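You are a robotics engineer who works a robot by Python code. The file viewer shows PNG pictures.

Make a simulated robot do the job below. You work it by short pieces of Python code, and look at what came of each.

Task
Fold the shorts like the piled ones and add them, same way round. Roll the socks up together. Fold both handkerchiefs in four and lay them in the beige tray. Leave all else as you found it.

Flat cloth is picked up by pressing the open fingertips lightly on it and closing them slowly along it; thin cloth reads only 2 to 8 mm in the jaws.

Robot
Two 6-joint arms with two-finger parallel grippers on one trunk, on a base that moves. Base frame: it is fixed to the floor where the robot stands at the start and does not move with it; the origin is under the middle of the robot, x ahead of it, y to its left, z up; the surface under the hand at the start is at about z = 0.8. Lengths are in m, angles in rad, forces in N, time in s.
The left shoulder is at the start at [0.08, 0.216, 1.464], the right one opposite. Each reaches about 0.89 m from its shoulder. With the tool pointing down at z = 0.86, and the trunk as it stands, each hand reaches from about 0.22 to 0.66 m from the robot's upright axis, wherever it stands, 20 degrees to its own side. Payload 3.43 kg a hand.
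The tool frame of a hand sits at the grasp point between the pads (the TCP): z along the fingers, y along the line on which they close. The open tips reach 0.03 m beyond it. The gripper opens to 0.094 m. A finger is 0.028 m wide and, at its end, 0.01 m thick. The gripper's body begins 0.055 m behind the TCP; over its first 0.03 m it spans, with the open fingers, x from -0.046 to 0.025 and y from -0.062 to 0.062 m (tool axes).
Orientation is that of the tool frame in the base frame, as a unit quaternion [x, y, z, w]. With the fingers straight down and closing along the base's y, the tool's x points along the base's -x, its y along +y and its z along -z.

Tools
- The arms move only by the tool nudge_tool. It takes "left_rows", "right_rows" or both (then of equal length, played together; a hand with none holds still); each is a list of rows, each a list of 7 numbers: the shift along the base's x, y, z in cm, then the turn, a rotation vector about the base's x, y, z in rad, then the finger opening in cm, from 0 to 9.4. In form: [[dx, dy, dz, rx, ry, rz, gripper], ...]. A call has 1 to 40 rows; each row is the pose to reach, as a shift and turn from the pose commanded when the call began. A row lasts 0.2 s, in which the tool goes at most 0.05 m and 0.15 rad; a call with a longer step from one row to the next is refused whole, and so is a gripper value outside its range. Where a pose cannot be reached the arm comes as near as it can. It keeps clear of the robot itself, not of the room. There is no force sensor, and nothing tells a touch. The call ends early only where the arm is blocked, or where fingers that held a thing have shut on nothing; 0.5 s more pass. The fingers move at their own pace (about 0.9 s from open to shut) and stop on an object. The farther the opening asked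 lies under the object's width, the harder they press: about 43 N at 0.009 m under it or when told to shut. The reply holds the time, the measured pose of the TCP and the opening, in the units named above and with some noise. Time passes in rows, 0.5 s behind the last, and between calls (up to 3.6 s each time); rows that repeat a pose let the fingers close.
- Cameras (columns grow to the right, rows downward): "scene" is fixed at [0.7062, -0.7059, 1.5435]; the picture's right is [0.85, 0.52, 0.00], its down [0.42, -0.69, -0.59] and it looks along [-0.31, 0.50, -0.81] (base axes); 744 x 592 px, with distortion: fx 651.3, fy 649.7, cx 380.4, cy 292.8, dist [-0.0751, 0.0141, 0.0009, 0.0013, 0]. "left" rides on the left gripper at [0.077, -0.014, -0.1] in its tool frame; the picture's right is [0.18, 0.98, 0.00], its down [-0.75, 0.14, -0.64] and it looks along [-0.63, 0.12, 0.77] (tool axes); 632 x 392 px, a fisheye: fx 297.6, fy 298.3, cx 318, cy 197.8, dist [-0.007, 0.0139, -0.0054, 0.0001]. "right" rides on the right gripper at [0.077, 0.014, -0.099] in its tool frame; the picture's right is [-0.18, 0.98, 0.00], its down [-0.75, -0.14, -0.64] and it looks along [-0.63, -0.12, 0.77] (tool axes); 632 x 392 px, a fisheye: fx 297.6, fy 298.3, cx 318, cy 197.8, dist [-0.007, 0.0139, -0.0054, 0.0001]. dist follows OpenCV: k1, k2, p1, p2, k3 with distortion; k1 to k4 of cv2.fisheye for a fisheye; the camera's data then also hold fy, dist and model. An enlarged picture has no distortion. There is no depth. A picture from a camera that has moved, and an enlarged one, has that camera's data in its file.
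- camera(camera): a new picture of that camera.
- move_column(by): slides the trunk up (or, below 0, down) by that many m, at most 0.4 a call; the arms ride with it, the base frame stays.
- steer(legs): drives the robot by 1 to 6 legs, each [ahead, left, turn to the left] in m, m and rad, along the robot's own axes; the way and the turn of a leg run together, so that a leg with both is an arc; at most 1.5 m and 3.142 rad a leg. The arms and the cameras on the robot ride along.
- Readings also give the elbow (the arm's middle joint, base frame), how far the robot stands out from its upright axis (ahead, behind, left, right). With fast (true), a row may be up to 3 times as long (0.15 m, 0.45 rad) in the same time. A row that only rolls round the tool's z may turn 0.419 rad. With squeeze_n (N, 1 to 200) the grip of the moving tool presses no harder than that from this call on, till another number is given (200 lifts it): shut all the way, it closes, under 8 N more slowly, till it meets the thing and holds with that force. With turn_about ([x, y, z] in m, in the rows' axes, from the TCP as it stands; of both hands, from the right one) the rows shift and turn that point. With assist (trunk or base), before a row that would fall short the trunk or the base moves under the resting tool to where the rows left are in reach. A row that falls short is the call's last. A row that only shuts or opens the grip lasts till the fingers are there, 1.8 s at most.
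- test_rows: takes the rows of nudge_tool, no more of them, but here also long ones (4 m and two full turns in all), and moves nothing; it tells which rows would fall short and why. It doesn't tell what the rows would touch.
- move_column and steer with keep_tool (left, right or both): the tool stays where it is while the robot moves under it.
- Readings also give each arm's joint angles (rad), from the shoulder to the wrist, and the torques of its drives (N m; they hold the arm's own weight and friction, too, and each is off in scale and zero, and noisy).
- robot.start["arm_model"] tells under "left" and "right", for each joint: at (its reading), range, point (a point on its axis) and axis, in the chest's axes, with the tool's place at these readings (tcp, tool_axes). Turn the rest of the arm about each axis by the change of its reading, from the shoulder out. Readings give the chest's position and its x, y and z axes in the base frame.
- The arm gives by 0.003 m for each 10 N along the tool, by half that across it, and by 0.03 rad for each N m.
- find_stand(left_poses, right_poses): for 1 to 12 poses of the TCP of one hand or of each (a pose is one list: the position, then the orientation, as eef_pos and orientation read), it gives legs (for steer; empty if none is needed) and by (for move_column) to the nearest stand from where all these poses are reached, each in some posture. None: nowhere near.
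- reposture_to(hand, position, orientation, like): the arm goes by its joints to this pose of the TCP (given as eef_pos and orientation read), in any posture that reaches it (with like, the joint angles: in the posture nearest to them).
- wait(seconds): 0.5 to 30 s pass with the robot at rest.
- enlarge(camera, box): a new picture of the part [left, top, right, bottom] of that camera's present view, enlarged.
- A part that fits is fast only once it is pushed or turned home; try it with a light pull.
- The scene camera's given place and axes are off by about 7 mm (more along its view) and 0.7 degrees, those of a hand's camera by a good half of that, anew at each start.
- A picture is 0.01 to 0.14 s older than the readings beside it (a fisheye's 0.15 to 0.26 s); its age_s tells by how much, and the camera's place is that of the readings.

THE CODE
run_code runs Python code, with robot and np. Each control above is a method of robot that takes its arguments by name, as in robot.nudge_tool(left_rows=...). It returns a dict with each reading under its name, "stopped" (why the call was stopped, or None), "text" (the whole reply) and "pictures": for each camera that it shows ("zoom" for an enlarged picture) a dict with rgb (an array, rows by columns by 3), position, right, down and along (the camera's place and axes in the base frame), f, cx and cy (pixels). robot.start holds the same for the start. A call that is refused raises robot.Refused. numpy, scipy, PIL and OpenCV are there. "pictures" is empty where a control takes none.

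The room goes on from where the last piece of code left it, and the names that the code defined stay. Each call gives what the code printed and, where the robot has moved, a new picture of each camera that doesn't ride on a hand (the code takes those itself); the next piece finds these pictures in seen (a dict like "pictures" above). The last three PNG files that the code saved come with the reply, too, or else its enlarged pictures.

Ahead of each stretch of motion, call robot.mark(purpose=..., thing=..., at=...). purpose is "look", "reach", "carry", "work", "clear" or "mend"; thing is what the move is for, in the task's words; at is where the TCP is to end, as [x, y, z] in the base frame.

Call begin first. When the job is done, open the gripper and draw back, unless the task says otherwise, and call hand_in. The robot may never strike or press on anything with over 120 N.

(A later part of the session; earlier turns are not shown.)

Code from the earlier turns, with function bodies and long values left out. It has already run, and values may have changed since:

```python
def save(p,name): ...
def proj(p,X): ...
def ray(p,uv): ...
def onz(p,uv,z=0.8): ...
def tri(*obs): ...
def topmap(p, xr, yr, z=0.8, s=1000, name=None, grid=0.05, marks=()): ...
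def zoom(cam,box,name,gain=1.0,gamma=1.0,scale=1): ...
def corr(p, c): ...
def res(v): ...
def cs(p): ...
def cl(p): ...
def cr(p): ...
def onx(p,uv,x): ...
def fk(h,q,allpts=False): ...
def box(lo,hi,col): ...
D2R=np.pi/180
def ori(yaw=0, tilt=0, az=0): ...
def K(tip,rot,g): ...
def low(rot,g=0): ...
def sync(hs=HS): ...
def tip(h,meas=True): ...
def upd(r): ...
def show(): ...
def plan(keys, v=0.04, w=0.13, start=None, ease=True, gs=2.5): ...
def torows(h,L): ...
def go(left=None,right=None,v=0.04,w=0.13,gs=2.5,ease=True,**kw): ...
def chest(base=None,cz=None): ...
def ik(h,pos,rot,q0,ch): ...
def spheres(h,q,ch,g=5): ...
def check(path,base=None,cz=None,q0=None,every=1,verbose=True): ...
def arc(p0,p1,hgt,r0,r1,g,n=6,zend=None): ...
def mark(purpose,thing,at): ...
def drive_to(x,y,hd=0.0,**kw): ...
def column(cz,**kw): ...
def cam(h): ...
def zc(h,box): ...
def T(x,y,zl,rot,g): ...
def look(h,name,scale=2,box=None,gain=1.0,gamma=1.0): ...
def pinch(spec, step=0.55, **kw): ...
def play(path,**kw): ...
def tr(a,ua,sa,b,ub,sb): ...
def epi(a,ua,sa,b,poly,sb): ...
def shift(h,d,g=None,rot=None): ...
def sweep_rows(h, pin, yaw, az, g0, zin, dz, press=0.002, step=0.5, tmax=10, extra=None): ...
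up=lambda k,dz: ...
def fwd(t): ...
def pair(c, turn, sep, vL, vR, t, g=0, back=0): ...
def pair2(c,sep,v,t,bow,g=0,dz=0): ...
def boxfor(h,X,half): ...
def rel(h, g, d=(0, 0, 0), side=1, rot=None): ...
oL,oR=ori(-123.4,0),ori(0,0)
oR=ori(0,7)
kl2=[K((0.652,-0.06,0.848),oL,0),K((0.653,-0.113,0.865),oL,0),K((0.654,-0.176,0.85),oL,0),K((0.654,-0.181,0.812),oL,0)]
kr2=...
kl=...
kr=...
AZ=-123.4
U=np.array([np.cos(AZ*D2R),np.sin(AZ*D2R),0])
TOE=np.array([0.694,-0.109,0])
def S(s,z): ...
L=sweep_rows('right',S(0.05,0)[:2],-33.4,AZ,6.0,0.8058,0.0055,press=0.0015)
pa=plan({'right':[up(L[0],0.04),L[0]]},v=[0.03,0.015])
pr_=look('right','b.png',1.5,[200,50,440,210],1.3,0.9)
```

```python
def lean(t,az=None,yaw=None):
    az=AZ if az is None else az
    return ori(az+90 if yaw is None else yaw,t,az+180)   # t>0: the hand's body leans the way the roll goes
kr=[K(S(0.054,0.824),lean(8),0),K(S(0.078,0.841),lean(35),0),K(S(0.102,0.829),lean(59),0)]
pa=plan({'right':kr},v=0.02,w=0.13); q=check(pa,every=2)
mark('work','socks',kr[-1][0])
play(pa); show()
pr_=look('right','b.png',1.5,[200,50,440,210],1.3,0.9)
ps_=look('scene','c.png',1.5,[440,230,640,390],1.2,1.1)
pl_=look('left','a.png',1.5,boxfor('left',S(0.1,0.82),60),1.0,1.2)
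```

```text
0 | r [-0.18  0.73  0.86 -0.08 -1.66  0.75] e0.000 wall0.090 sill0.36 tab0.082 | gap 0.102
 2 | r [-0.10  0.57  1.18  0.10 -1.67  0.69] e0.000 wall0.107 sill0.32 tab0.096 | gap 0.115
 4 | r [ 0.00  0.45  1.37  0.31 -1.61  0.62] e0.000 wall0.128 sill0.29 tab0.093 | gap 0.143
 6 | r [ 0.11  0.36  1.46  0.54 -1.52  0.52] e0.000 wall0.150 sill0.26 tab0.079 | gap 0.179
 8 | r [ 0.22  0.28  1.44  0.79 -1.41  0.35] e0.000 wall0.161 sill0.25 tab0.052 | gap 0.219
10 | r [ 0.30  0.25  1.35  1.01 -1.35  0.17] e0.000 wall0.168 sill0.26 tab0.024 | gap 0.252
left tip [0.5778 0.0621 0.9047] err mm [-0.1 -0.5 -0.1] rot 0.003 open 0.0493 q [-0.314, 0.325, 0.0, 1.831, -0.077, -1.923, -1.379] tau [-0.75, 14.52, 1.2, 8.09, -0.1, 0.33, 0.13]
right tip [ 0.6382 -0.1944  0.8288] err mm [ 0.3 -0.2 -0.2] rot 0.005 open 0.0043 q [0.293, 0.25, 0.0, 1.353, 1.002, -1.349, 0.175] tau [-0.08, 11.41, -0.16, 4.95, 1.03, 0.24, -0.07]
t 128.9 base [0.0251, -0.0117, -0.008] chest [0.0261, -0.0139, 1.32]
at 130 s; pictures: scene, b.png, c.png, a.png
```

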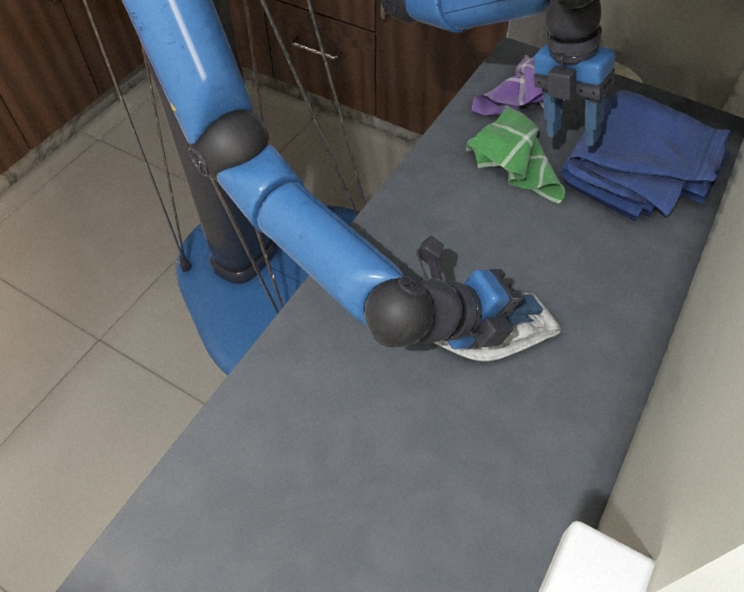

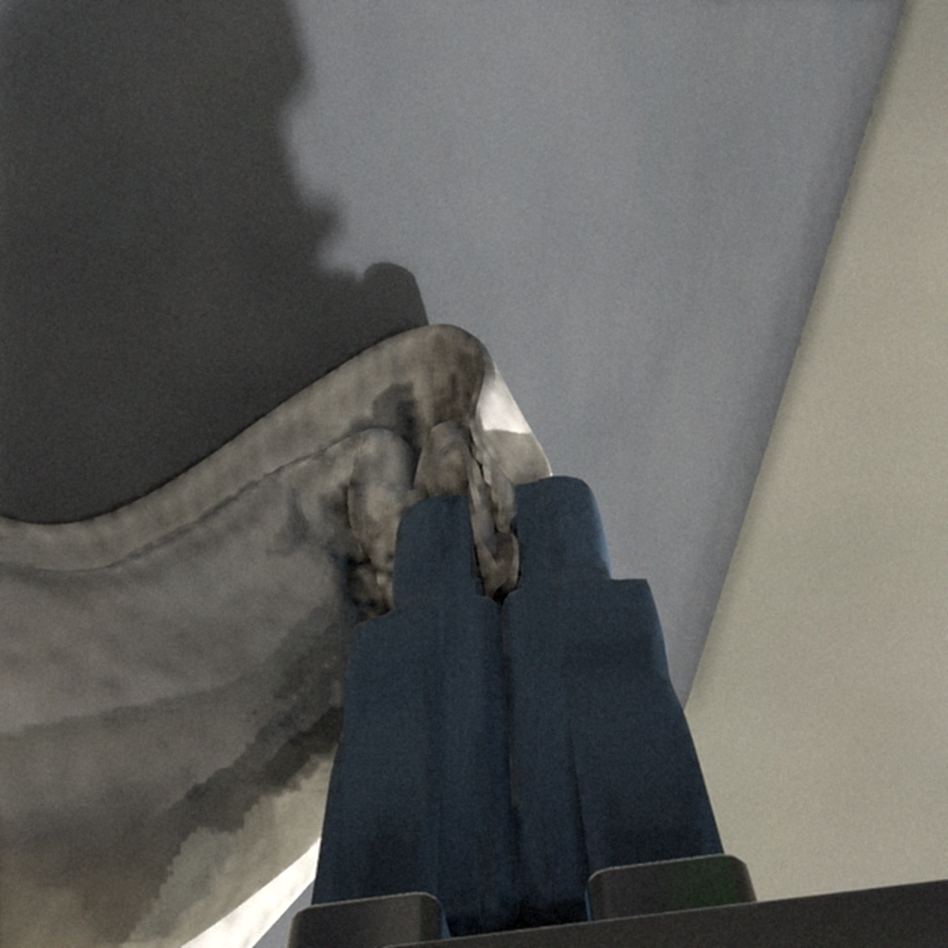

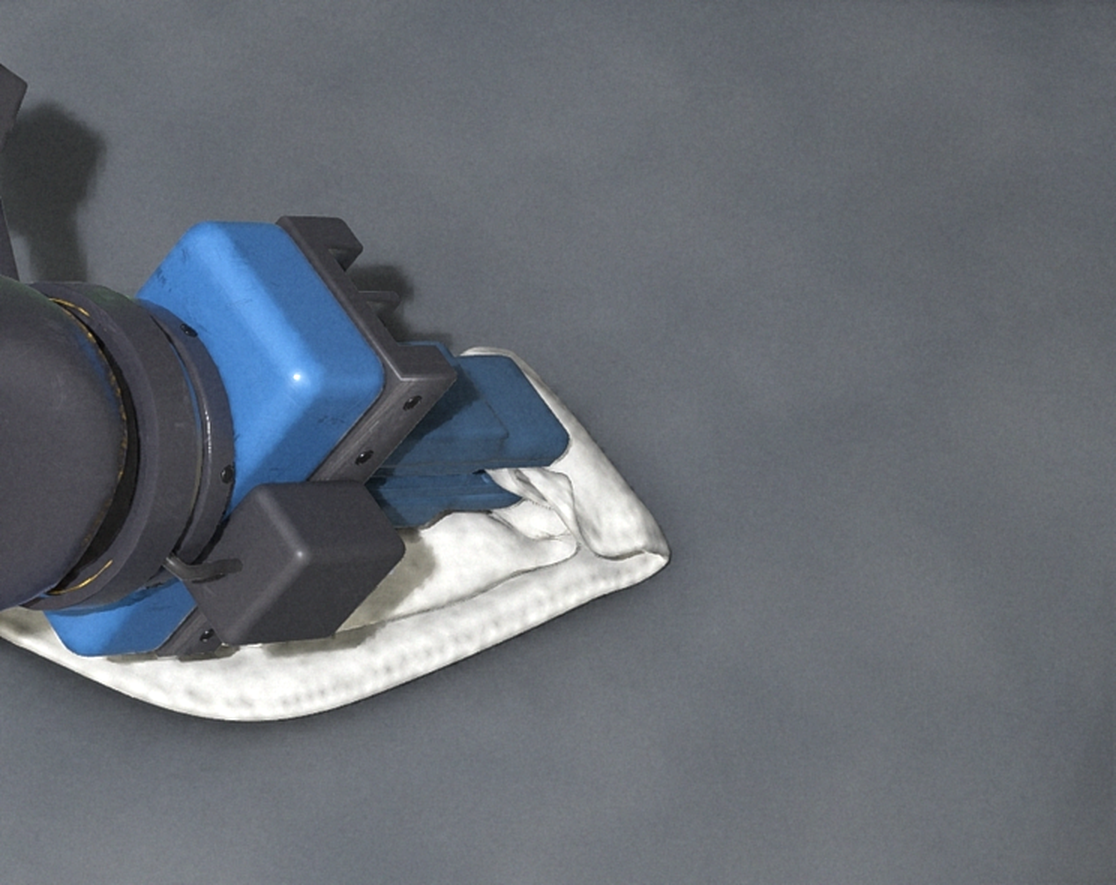

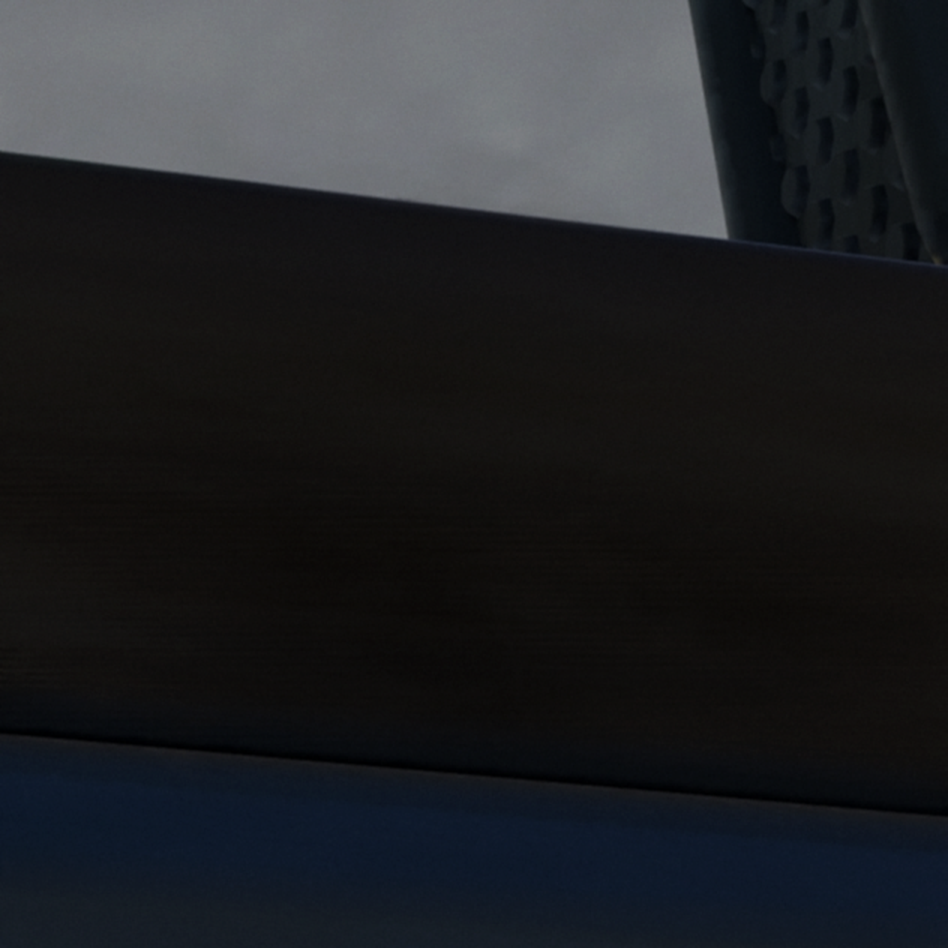

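```python
kr=[K(S(0.108,0.829),lean(59),0),K(S(0.109,0.832),lean(59),1.7),K(S(0.152,0.838),lean(54),1.9),K(S(0.15,0.868),lean(30),4.0),K(S(0.098,0.862),lean(0),5.8)]
pa=plan({'right':kr},v=0.03,w=0.14,gs=1.3); q=check(pa,every=3)
play(pa); show()
pr_=look('right','b.png',1.5,[200,30,440,210],1.3,0.9)
ps_=look('scene','c.png',1.5,[440,230,640,390],1.2,1.1)
```

```text
0 | r [ 0.31  0.25  1.35  1.01 -1.36  0.16] e0.000 wall0.172 sill0.26 tab0.024 | gap 0.255
 3 | r [ 0.37  0.23  1.50  0.86 -1.51  0.26] e0.000 wall0.191 sill0.25 tab0.052 | gap 0.276
 6 | r [ 0.20  0.33  1.64  0.45 -1.76  0.50] e0.000 wall0.181 sill0.25 tab0.117 | gap 0.222
 9 | r [-0.03  0.52  1.41  0.06 -1.88  0.63] e0.000 wall0.134 sill0.30 tab0.139 | gap 0.141
10 | r [-0.08  0.56  1.32 -0.00 -1.89  0.65] e0.000 wall0.124 sill0.31 tab0.140 | gap 0.125
left tip [0.5779 0.0621 0.9046] err mm [ 0.  -0.5 -0.2] rot 0.003 open 0.0493 q [-0.314, 0.325, 0.0, 1.831, -0.079, -1.923, -1.379] tau [-0.79, 14.37, 1.38, 8.01, -0.01, 0.36, 0.04]
right tip [ 0.64   -0.1911  0.8619] err mm [-0.  -0.3 -0.1] rot 0.003 open 0.0583 q [-0.082, 0.56, 0.0, 1.33, -0.003, -1.888, 0.656] tau [0.59, 15.17, -0.01, 4.71, 0.08, 0.22, -0.18]
t 132.5 base [0.0251, -0.0117, -0.008] chest [0.0262, -0.0138, 1.32]
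at 132 s; pictures: scene, b.png, c.png
```

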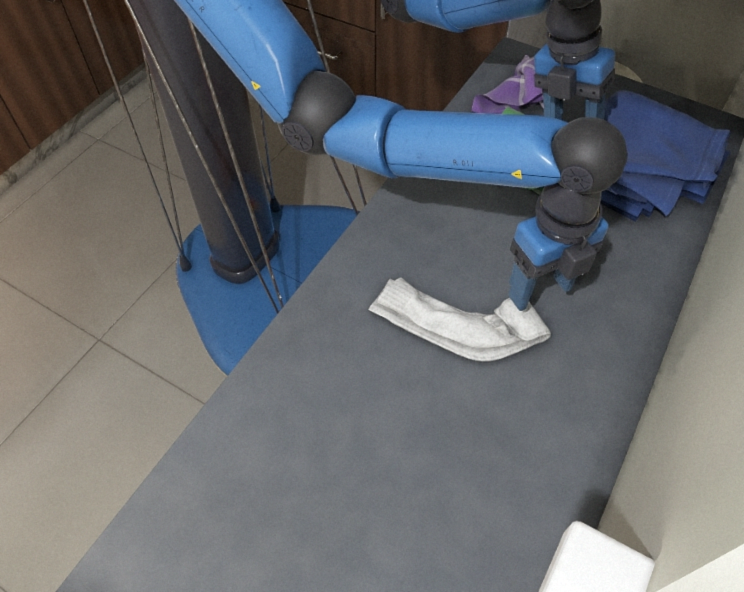

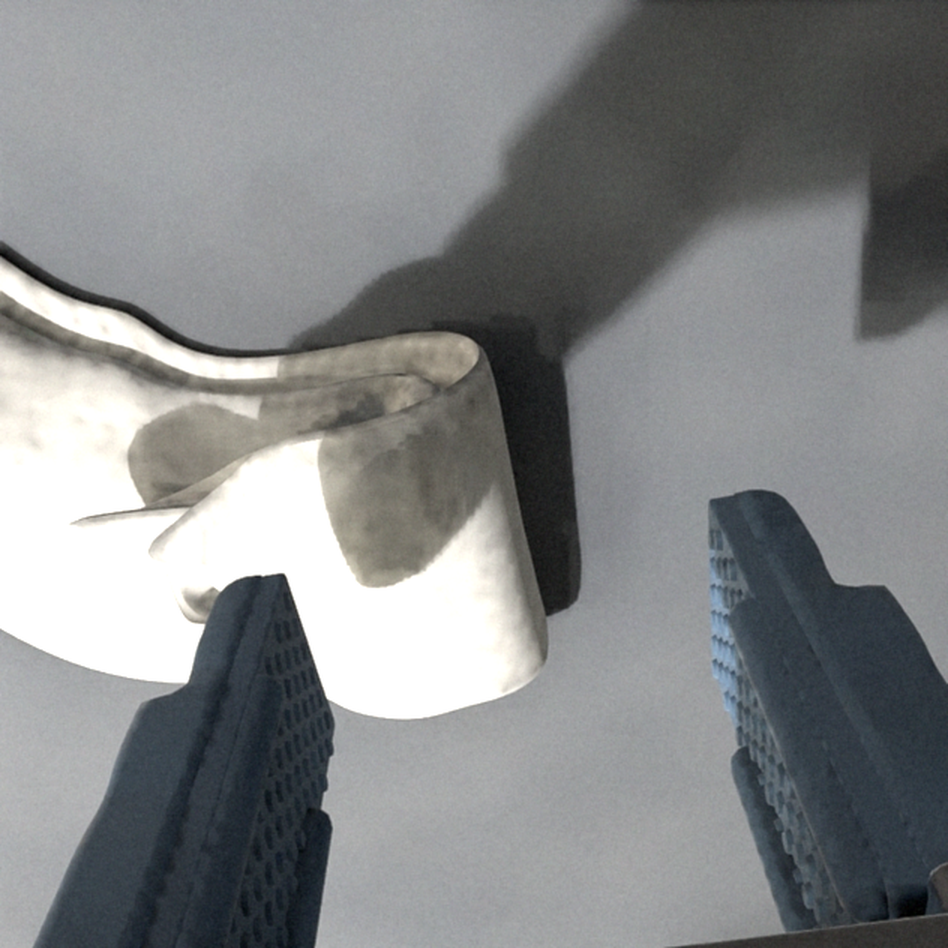

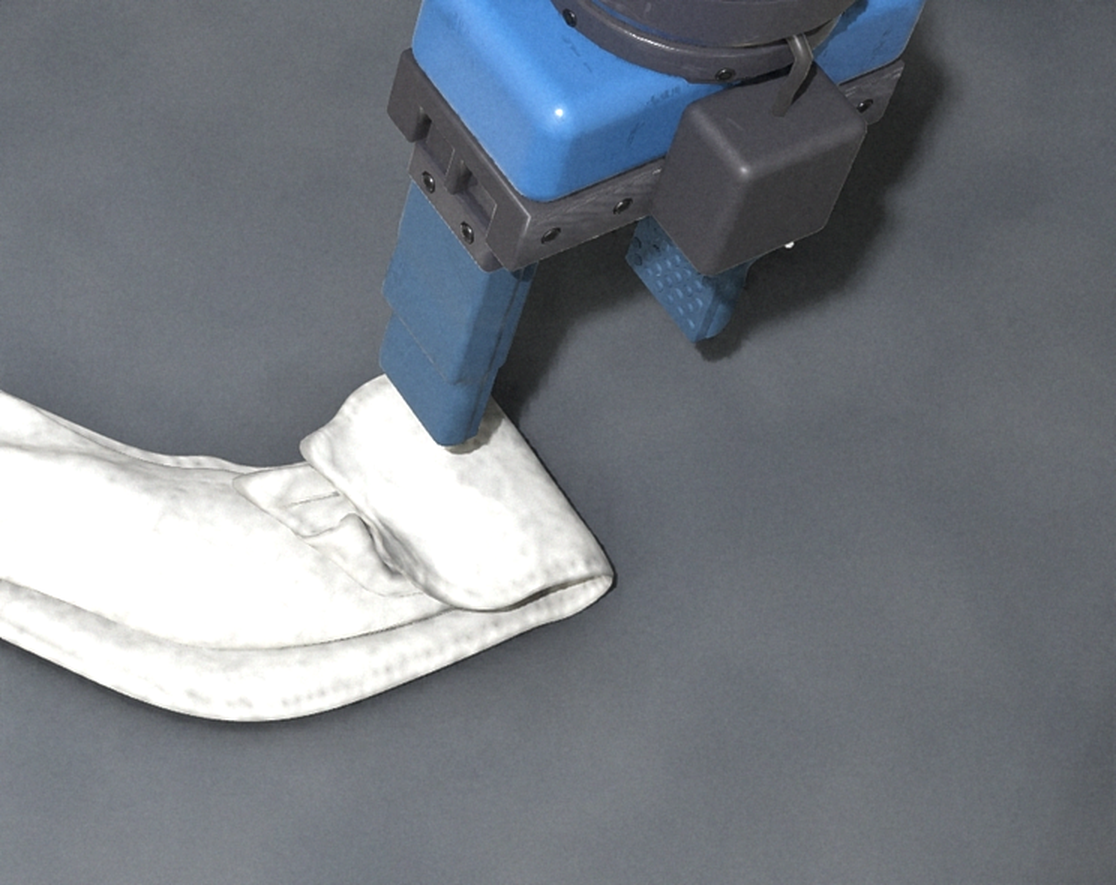

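```python
V=np.array([-U[1],U[0],0])
def sv(X): X=np.array(X)-TOE; return np.round([X@U,X@V,X[2]],4)
print('rear corner in',sv(onz(pr_,np.array((480,345))/1.5,0.808)),'rear corner out',sv(onz(pr_,np.array((548,660))/1.5,0.808)),sv(onz(ps_,np.array((612,580))/1.5,0.808)))
print('tri',sv(tr(pr_,(547,662),1.5,ps_,(612,578),1.5)[0]),'outer toe',sv(tr(pr_,(150,548),1.5,ps_,(301,443),1.5)[0]),'inner toe',sv(tr(pr_,(73,522),1.5,ps_,(235,480),1.5)[0]))
topmap(ps_,(0.5,0.72),(-0.31,-0.12),z=0.81,s=4000,name='a.png',grid=0.01,marks=[S(s,0) for s in np.arange(0.08,0.2,0.02)])
topmap(pr_,(0.5,0.72),(-0.31,-0.12),z=0.81,s=4000,name='b.png',grid=0.01,marks=[S(s,0) for s in np.arange(0.08,0.2,0.02)])
```

```text
rear corner in [ 0.0898 -0.0257  0.808 ] rear corner out [0.0864 0.0421 0.808 ] [0.0865 0.0329 0.808 ]
tri [0.0883 0.0363 0.8156] outer toe [ 0.1491 -0.0155  0.8421] inner toe [ 0.1645 -0.0182  0.8322]
at 132 s; pictures: a.png, b.png
```

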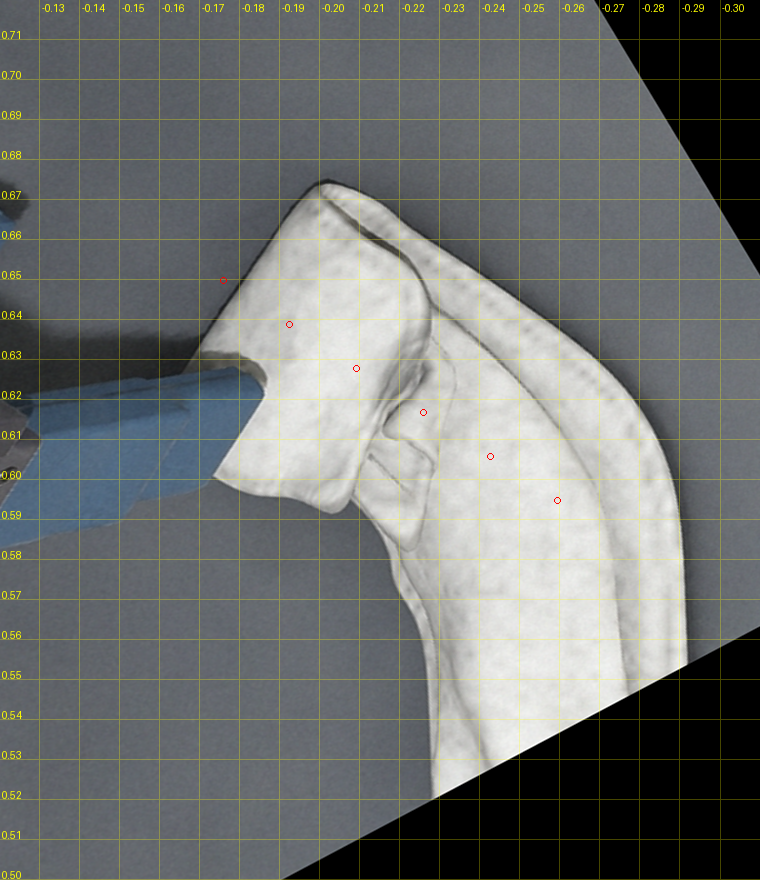

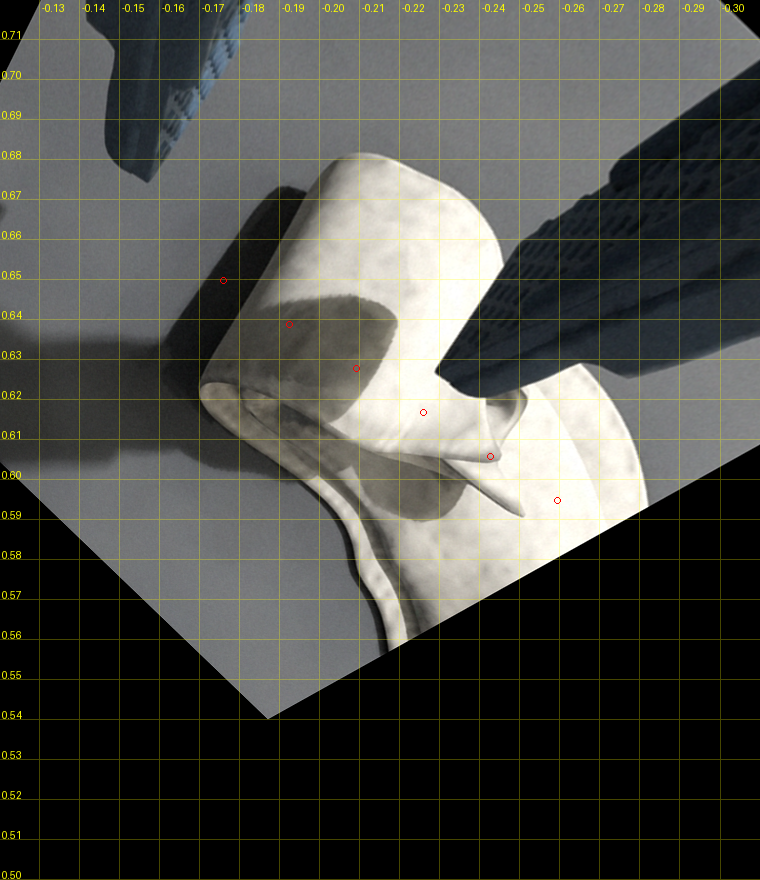

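```python
L=sweep_rows('right',(S(0.141,0)+V*0.003)[:2],-33.4,AZ,6.6,0.8115,0.0105,press=0.0015,tmax=14)
pa=plan({'right':[up(L[0],0.035),L[0]]},v=[0.025,0.014])
play(pa); show(); print('lowest',tip('right')[2]-low(L[0][1],6.6))
pr_=look('right','a.png',1.5,[200,50,440,210],1.3,0.9)
ps_=look('scene','c.png',1.5,[440,230,640,390],1.2,1.1)
```

```text
left tip [0.5777 0.062  0.9047] err mm [-0.1 -0.6 -0.1] rot 0.000 open 0.0493 q [-0.314, 0.325, 0.0, 1.831, -0.077, -1.923, -1.379] tau [-0.89, 14.58, 1.45, 8.13, -0.04, 0.33, 0.1]
right tip [ 0.637  -0.2016  0.8062] err mm [ 0.2 -0.5  1. ] rot 0.003 open 0.0665 q [-0.11, 0.599, 0.0, 1.08, -0.112, -1.77, 0.668] tau [0.01, 14.21, -0.15, 4.25, 0.07, -0.19, -0.2]
t 133.7 base [0.0251, -0.0117, -0.008] chest [0.0259, -0.0139, 1.32]
lowest 0.7999988680968096
at 134 s; pictures: scene, a.png, c.png
```

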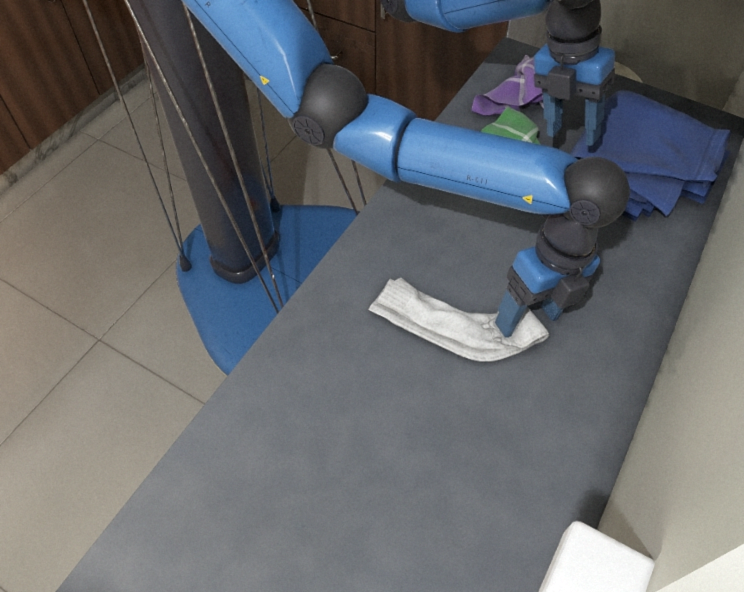

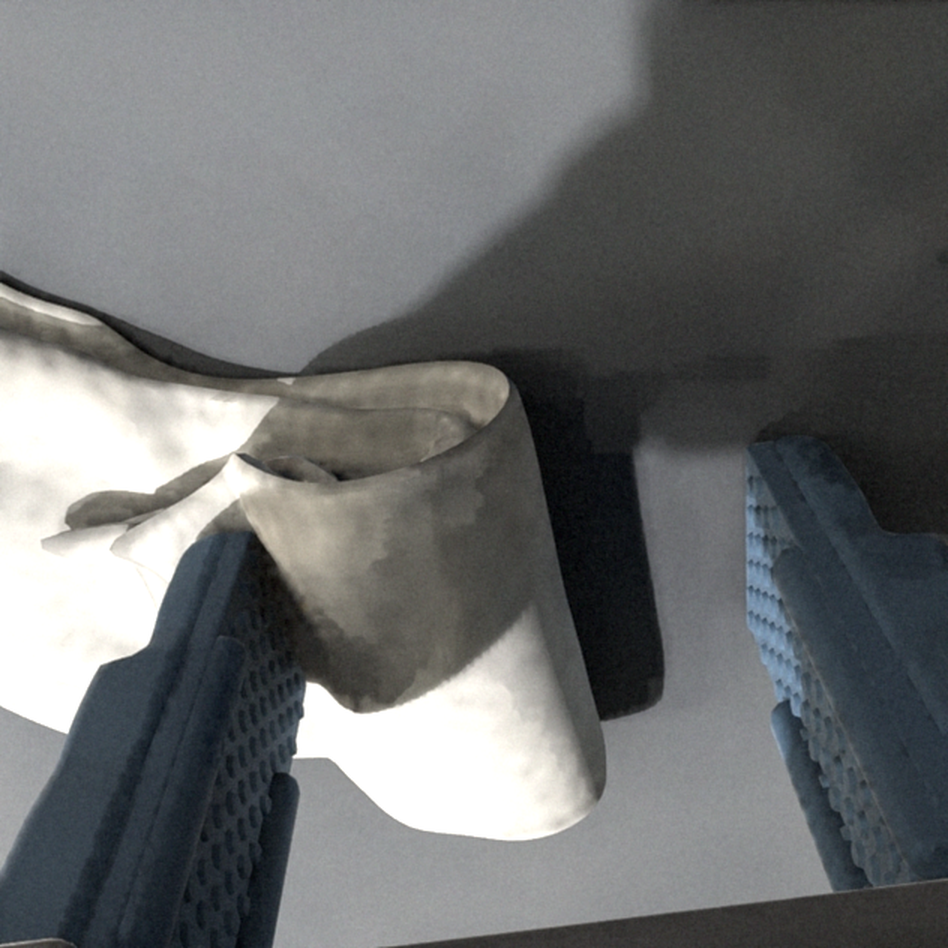

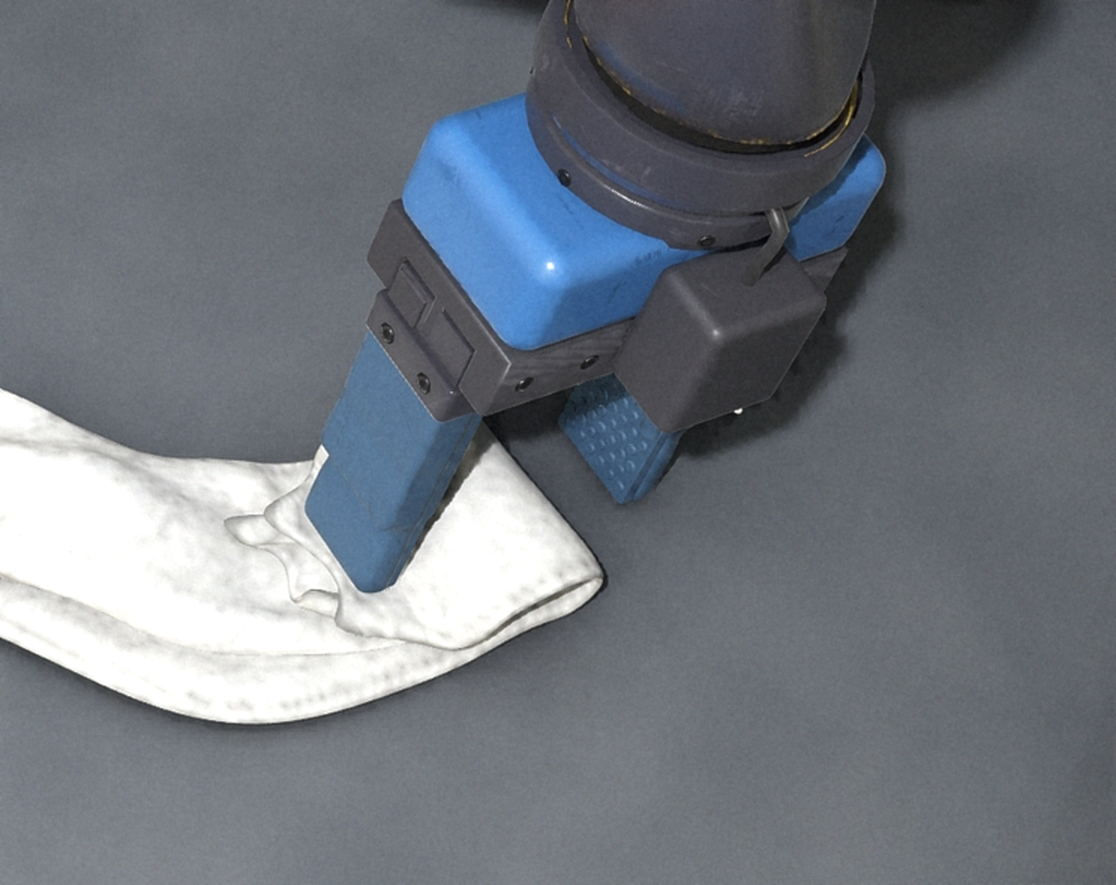

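```python
play({'right':L[1:]}); show()
pr_=look('right','a.png',1.5,[200,50,440,210],1.3,0.9)
ps_=look('scene','c.png',1.5,[440,230,640,390],1.2,1.1)
```

```text
left tip [0.5778 0.0621 0.9047] err mm [-0.1 -0.5 -0.1] rot 0.003 open 0.0493 q [-0.314, 0.325, 0.0, 1.831, -0.077, -1.923, -1.379] tau [-0.81, 14.29, 1.34, 8.04, -0.07, 0.33, 0.15]
right tip [ 0.6202 -0.2264  0.8094] err mm [-0.2 -0.4  0.1] rot 0.004 open 0.0085 q [-0.099, 0.579, 0.0, 1.108, -0.194, -1.836, 0.635] tau [0.43, 14.59, -0.23, 4.07, -0.42, -0.33, -0.17]
t 136.5 base [0.0251, -0.0117, -0.008] chest [0.0261, -0.0139, 1.32]
at 137 s; pictures: scene, a.png, c.png
```

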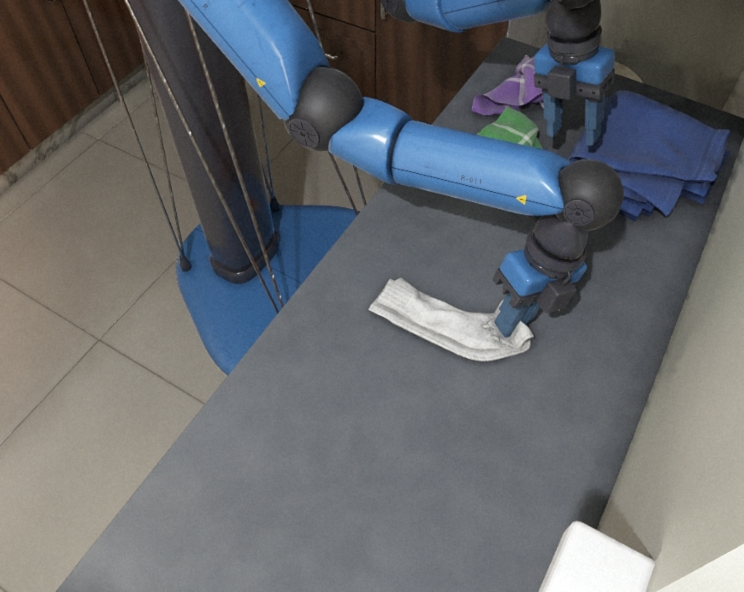

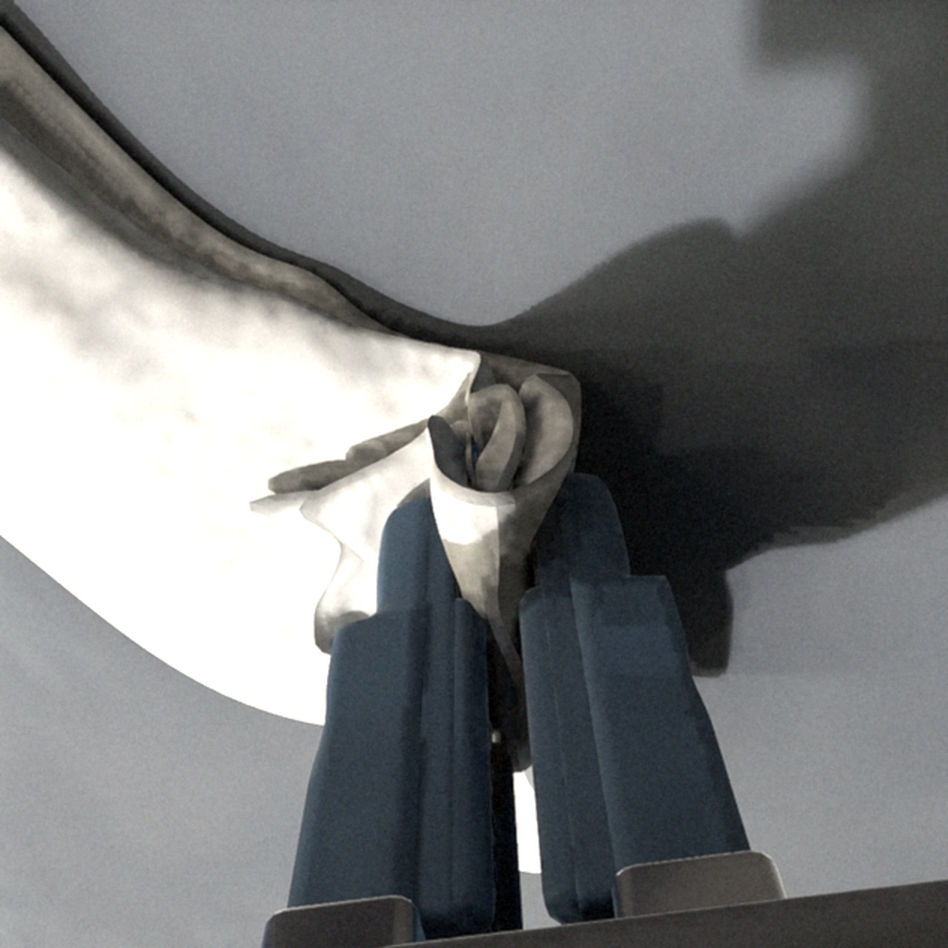

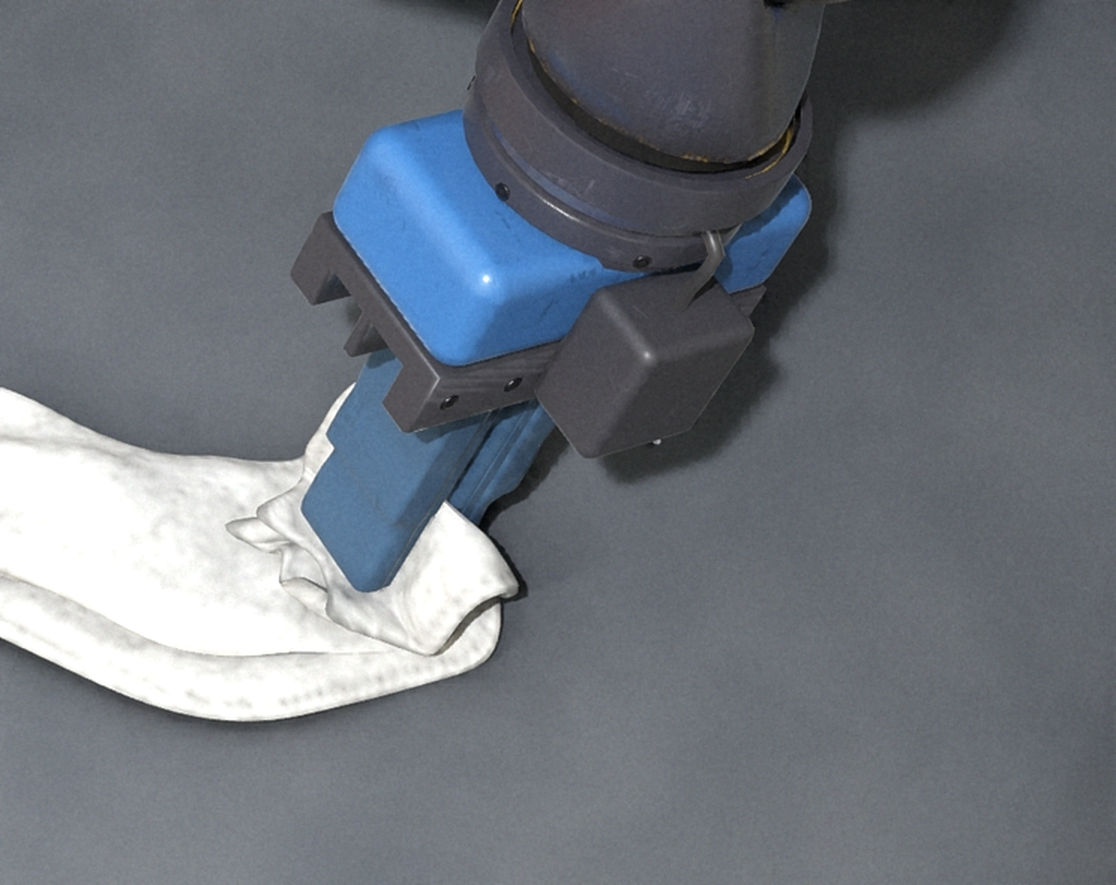

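```python
kr=[K((0.615,-0.233,0.828),lean(8,-132),0),K((0.60,-0.246,0.842),lean(36,-152),0),K((0.583,-0.253,0.834),lean(62,-172),0)]
pa=plan({'right':kr},v=0.02,w=0.13); q=check(pa,every=2)
mark('work','socks',kr[-1][0])
play(pa); show()
pr_=look('right','b.png',1.5,[200,50,440,210],1.3,0.9)
ps_=look('scene','c.png',1.5,[400,230,600,390],1.2,1.1)
```

```text
0 | r [-0.08  0.55  1.17 -0.15 -1.83  0.64] e0.000 wall0.128 sill0.31 tab0.083 | gap 0.149
 2 | r [ 0.01  0.45  1.39  0.03 -1.81  0.68] e0.000 wall0.147 sill0.28 tab0.101 | gap 0.166
 4 | r [ 0.09  0.34  1.57  0.18 -1.73  0.76] e0.000 wall0.167 sill0.28 tab0.098 | gap 0.181
 6 | r [ 0.16  0.21  1.72  0.30 -1.59  0.84] e0.000 wall0.191 sill0.29 tab0.091 | gap 0.193
 8 | r [ 0.21  0.08  1.82  0.40 -1.39  0.91] e0.000 wall0.205 sill0.30 tab0.077 | gap 0.204
10 | r [ 0.22 -0.06  1.88  0.44 -1.10  0.95] e0.000 wall0.214 sill0.33 tab0.056 | gap 0.208
12 | r [ 0.20 -0.18  1.87  0.49 -0.75  0.99] e0.000 wall0.224 sill0.35 tab0.031 | gap 0.212
13 | r [ 0.19 -0.21  1.86  0.50 -0.65  1.00] e0.000 wall0.226 sill0.36 tab0.023 | gap 0.214
left tip [0.578  0.0619 0.9046] err mm [ 0.1 -0.7 -0.2] rot 0.003 open 0.0493 q [-0.314, 0.325, 0.0, 1.831, -0.077, -1.923, -1.379] tau [-1.07, 14.26, 1.02, 8.21, -0.1, 0.33, 0.09]
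right tip [ 0.5827 -0.2539  0.8339] err mm [-0.3 -0.9 -0.1] rot 0.004 open 0.0079 q [0.18, -0.216, 0.0, 1.861, 0.492, -0.642, 1.011] tau [0.06, 4.4, -0.27, 5.88, 0.41, 1.59, -0.05]
t 139.9 base [0.0251, -0.0117, -0.008] chest [0.0263, -0.0141, 1.32]
at 140 s; pictures: scene, b.png, c.png
```

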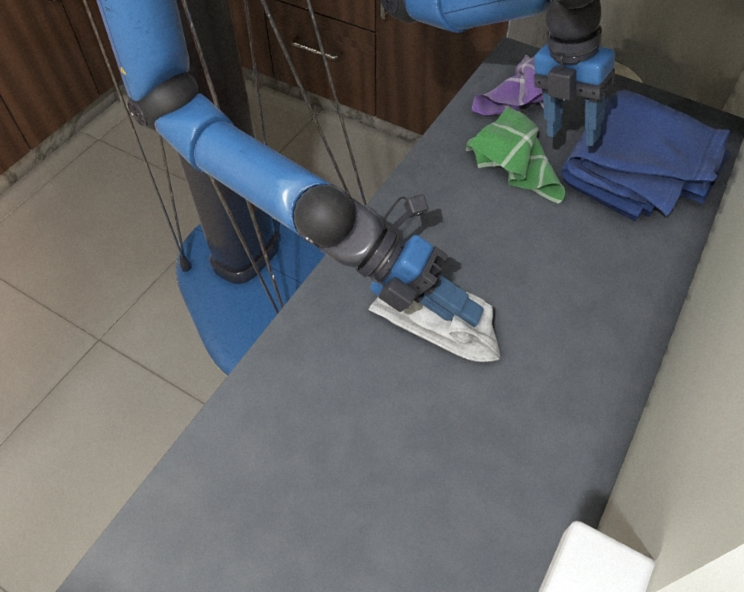

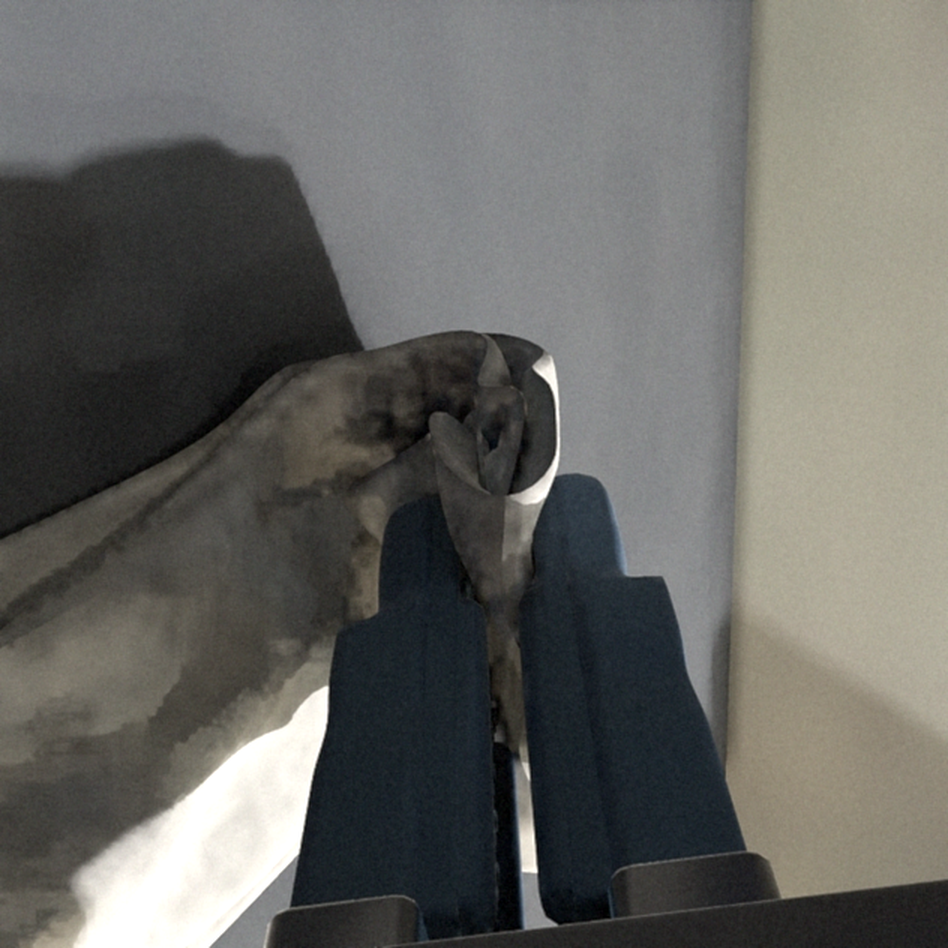

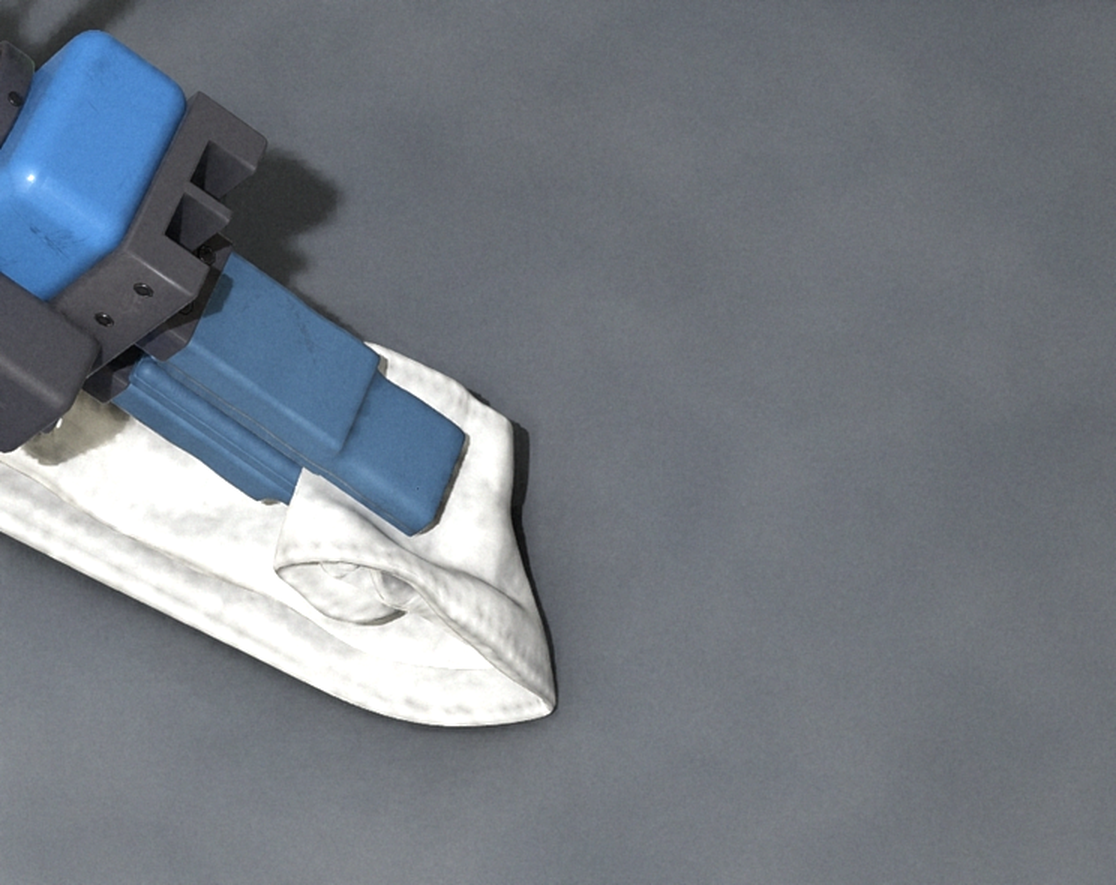

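```python
kr=[K((0.574,-0.255,0.833),lean(63,-176),0),K((0.574,-0.255,0.837),lean(63,-176),2.0),K((0.53,-0.258,0.843),lean(58,-176),2.3),K((0.528,-0.258,0.875),lean(32,-176),4.8),K((0.578,-0.255,0.868),lean(2,-172),7.0)]
pa=plan({'right':kr},v=0.03,w=0.14,gs=1.3); q=check(pa,every=3)
play(pa); show()
pr_=look('right','b.png',1.5,[200,30,440,210],1.3,0.9)
ps_=look('scene','c.png',1.5,[360,250,540,390],1.2,1.1)
```

```text
0 | r [ 0.15 -0.25  1.87  0.38 -0.57  1.14] e0.000 wall0.236 sill0.37 tab0.020 | gap 0.211
 3 | r [ 0.18 -0.34  2.03  0.34 -0.71  1.17] e0.000 wall0.272 sill0.38 tab0.038 | gap 0.222
 6 | r [ 0.13 -0.14  2.16  0.12 -1.40  1.38] e0.000 wall0.259 sill0.35 tab0.109 | gap 0.189
 9 | r [ 0.08  0.18  1.93  0.04 -1.88  1.39] e0.000 wall0.221 sill0.31 tab0.140 | gap 0.164
11 | r [ 0.05  0.37  1.65  0.01 -1.99  1.37] e0.000 wall0.174 sill0.29 tab0.145 | gap 0.161
left tip [0.578  0.0619 0.9045] err mm [ 0.1 -0.7 -0.3] rot 0.003 open 0.0493 q [-0.314, 0.325, 0.0, 1.831, -0.079, -1.923, -1.379] tau [-1.0, 14.67, 0.82, 7.58, -0.02, 0.3, 0.09]
right tip [ 0.5782 -0.2555  0.8686] err mm [ 0.2 -0.5  0.6] rot 0.005 open 0.0702 q [0.047, 0.37, 0.0, 1.663, 0.003, -1.998, 1.375] tau [0.45, 13.04, -0.15, 4.41, 0.08, 0.09, -0.18]
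t 143.3 base [0.0252, -0.0117, -0.008] chest [0.0264, -0.014, 1.32]
at 143 s; pictures: scene, b.png, c.png
```

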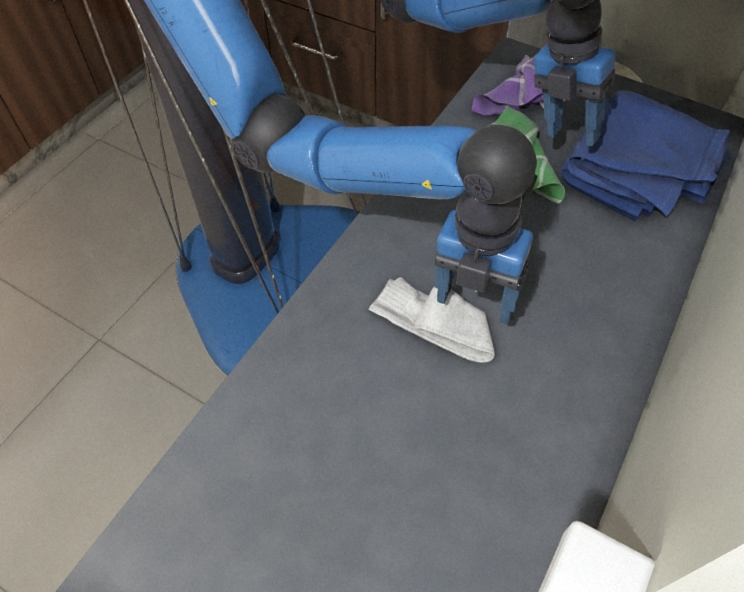

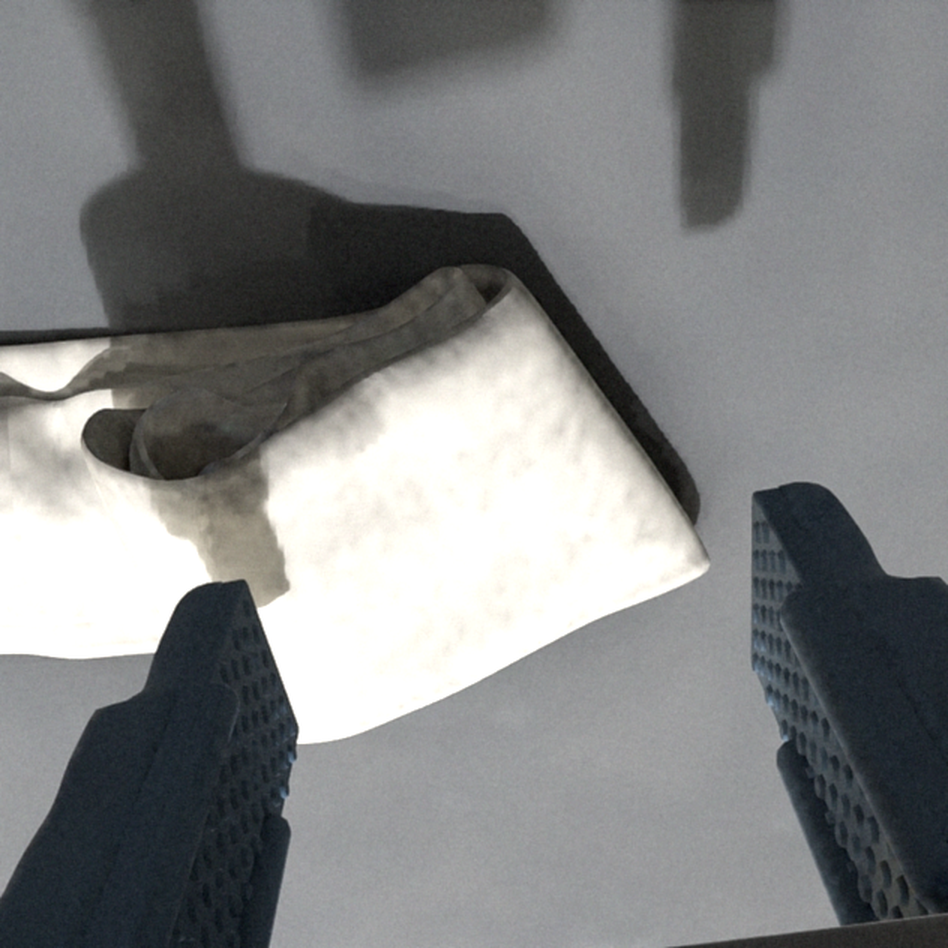

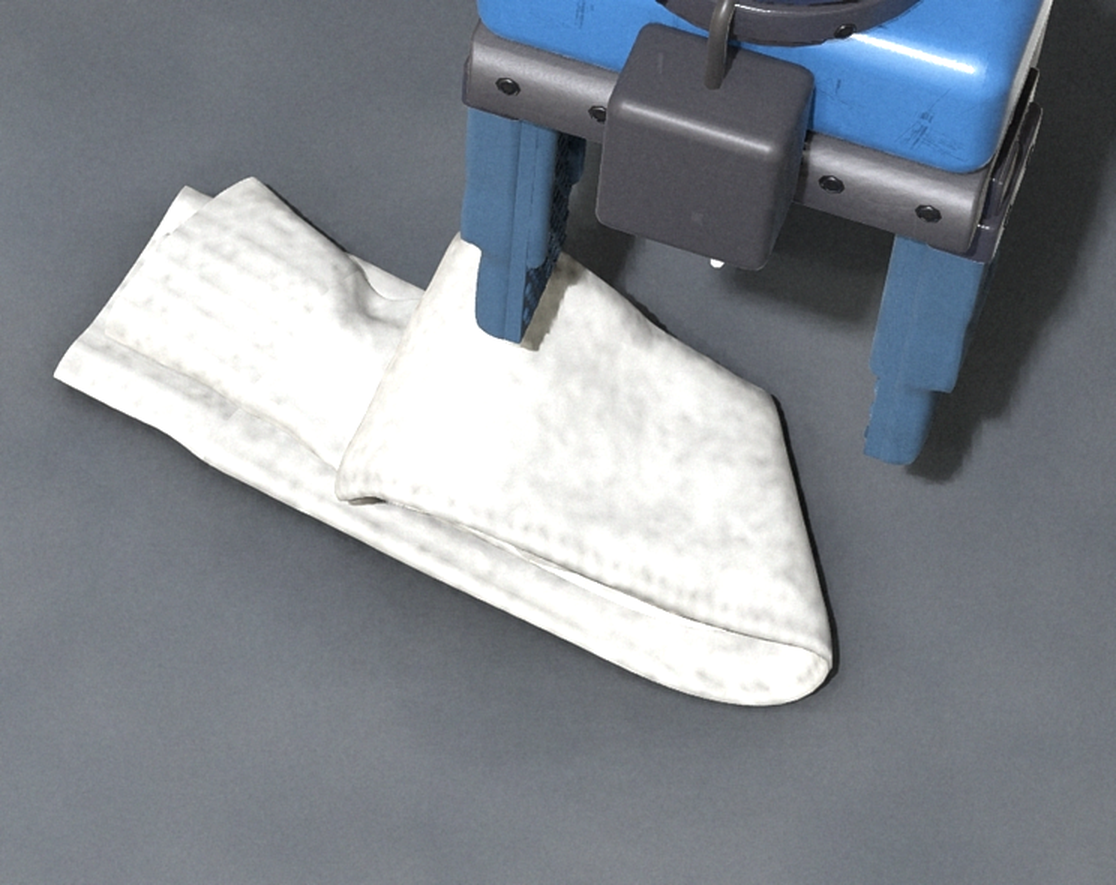

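```python
pr2=look('right','a.png',1.6,[205,70,345,170],1.5,0.9)
ps2=look('scene','b.png',1.5,[400,290,510,370],1.0,1.5)
topmap(ps_,(0.42,0.65),(-0.32,-0.18),z=0.815,s=4000,name='c.png',grid=0.01)
```

```text
at 143 s; pictures: a.png, b.png, c.png
```

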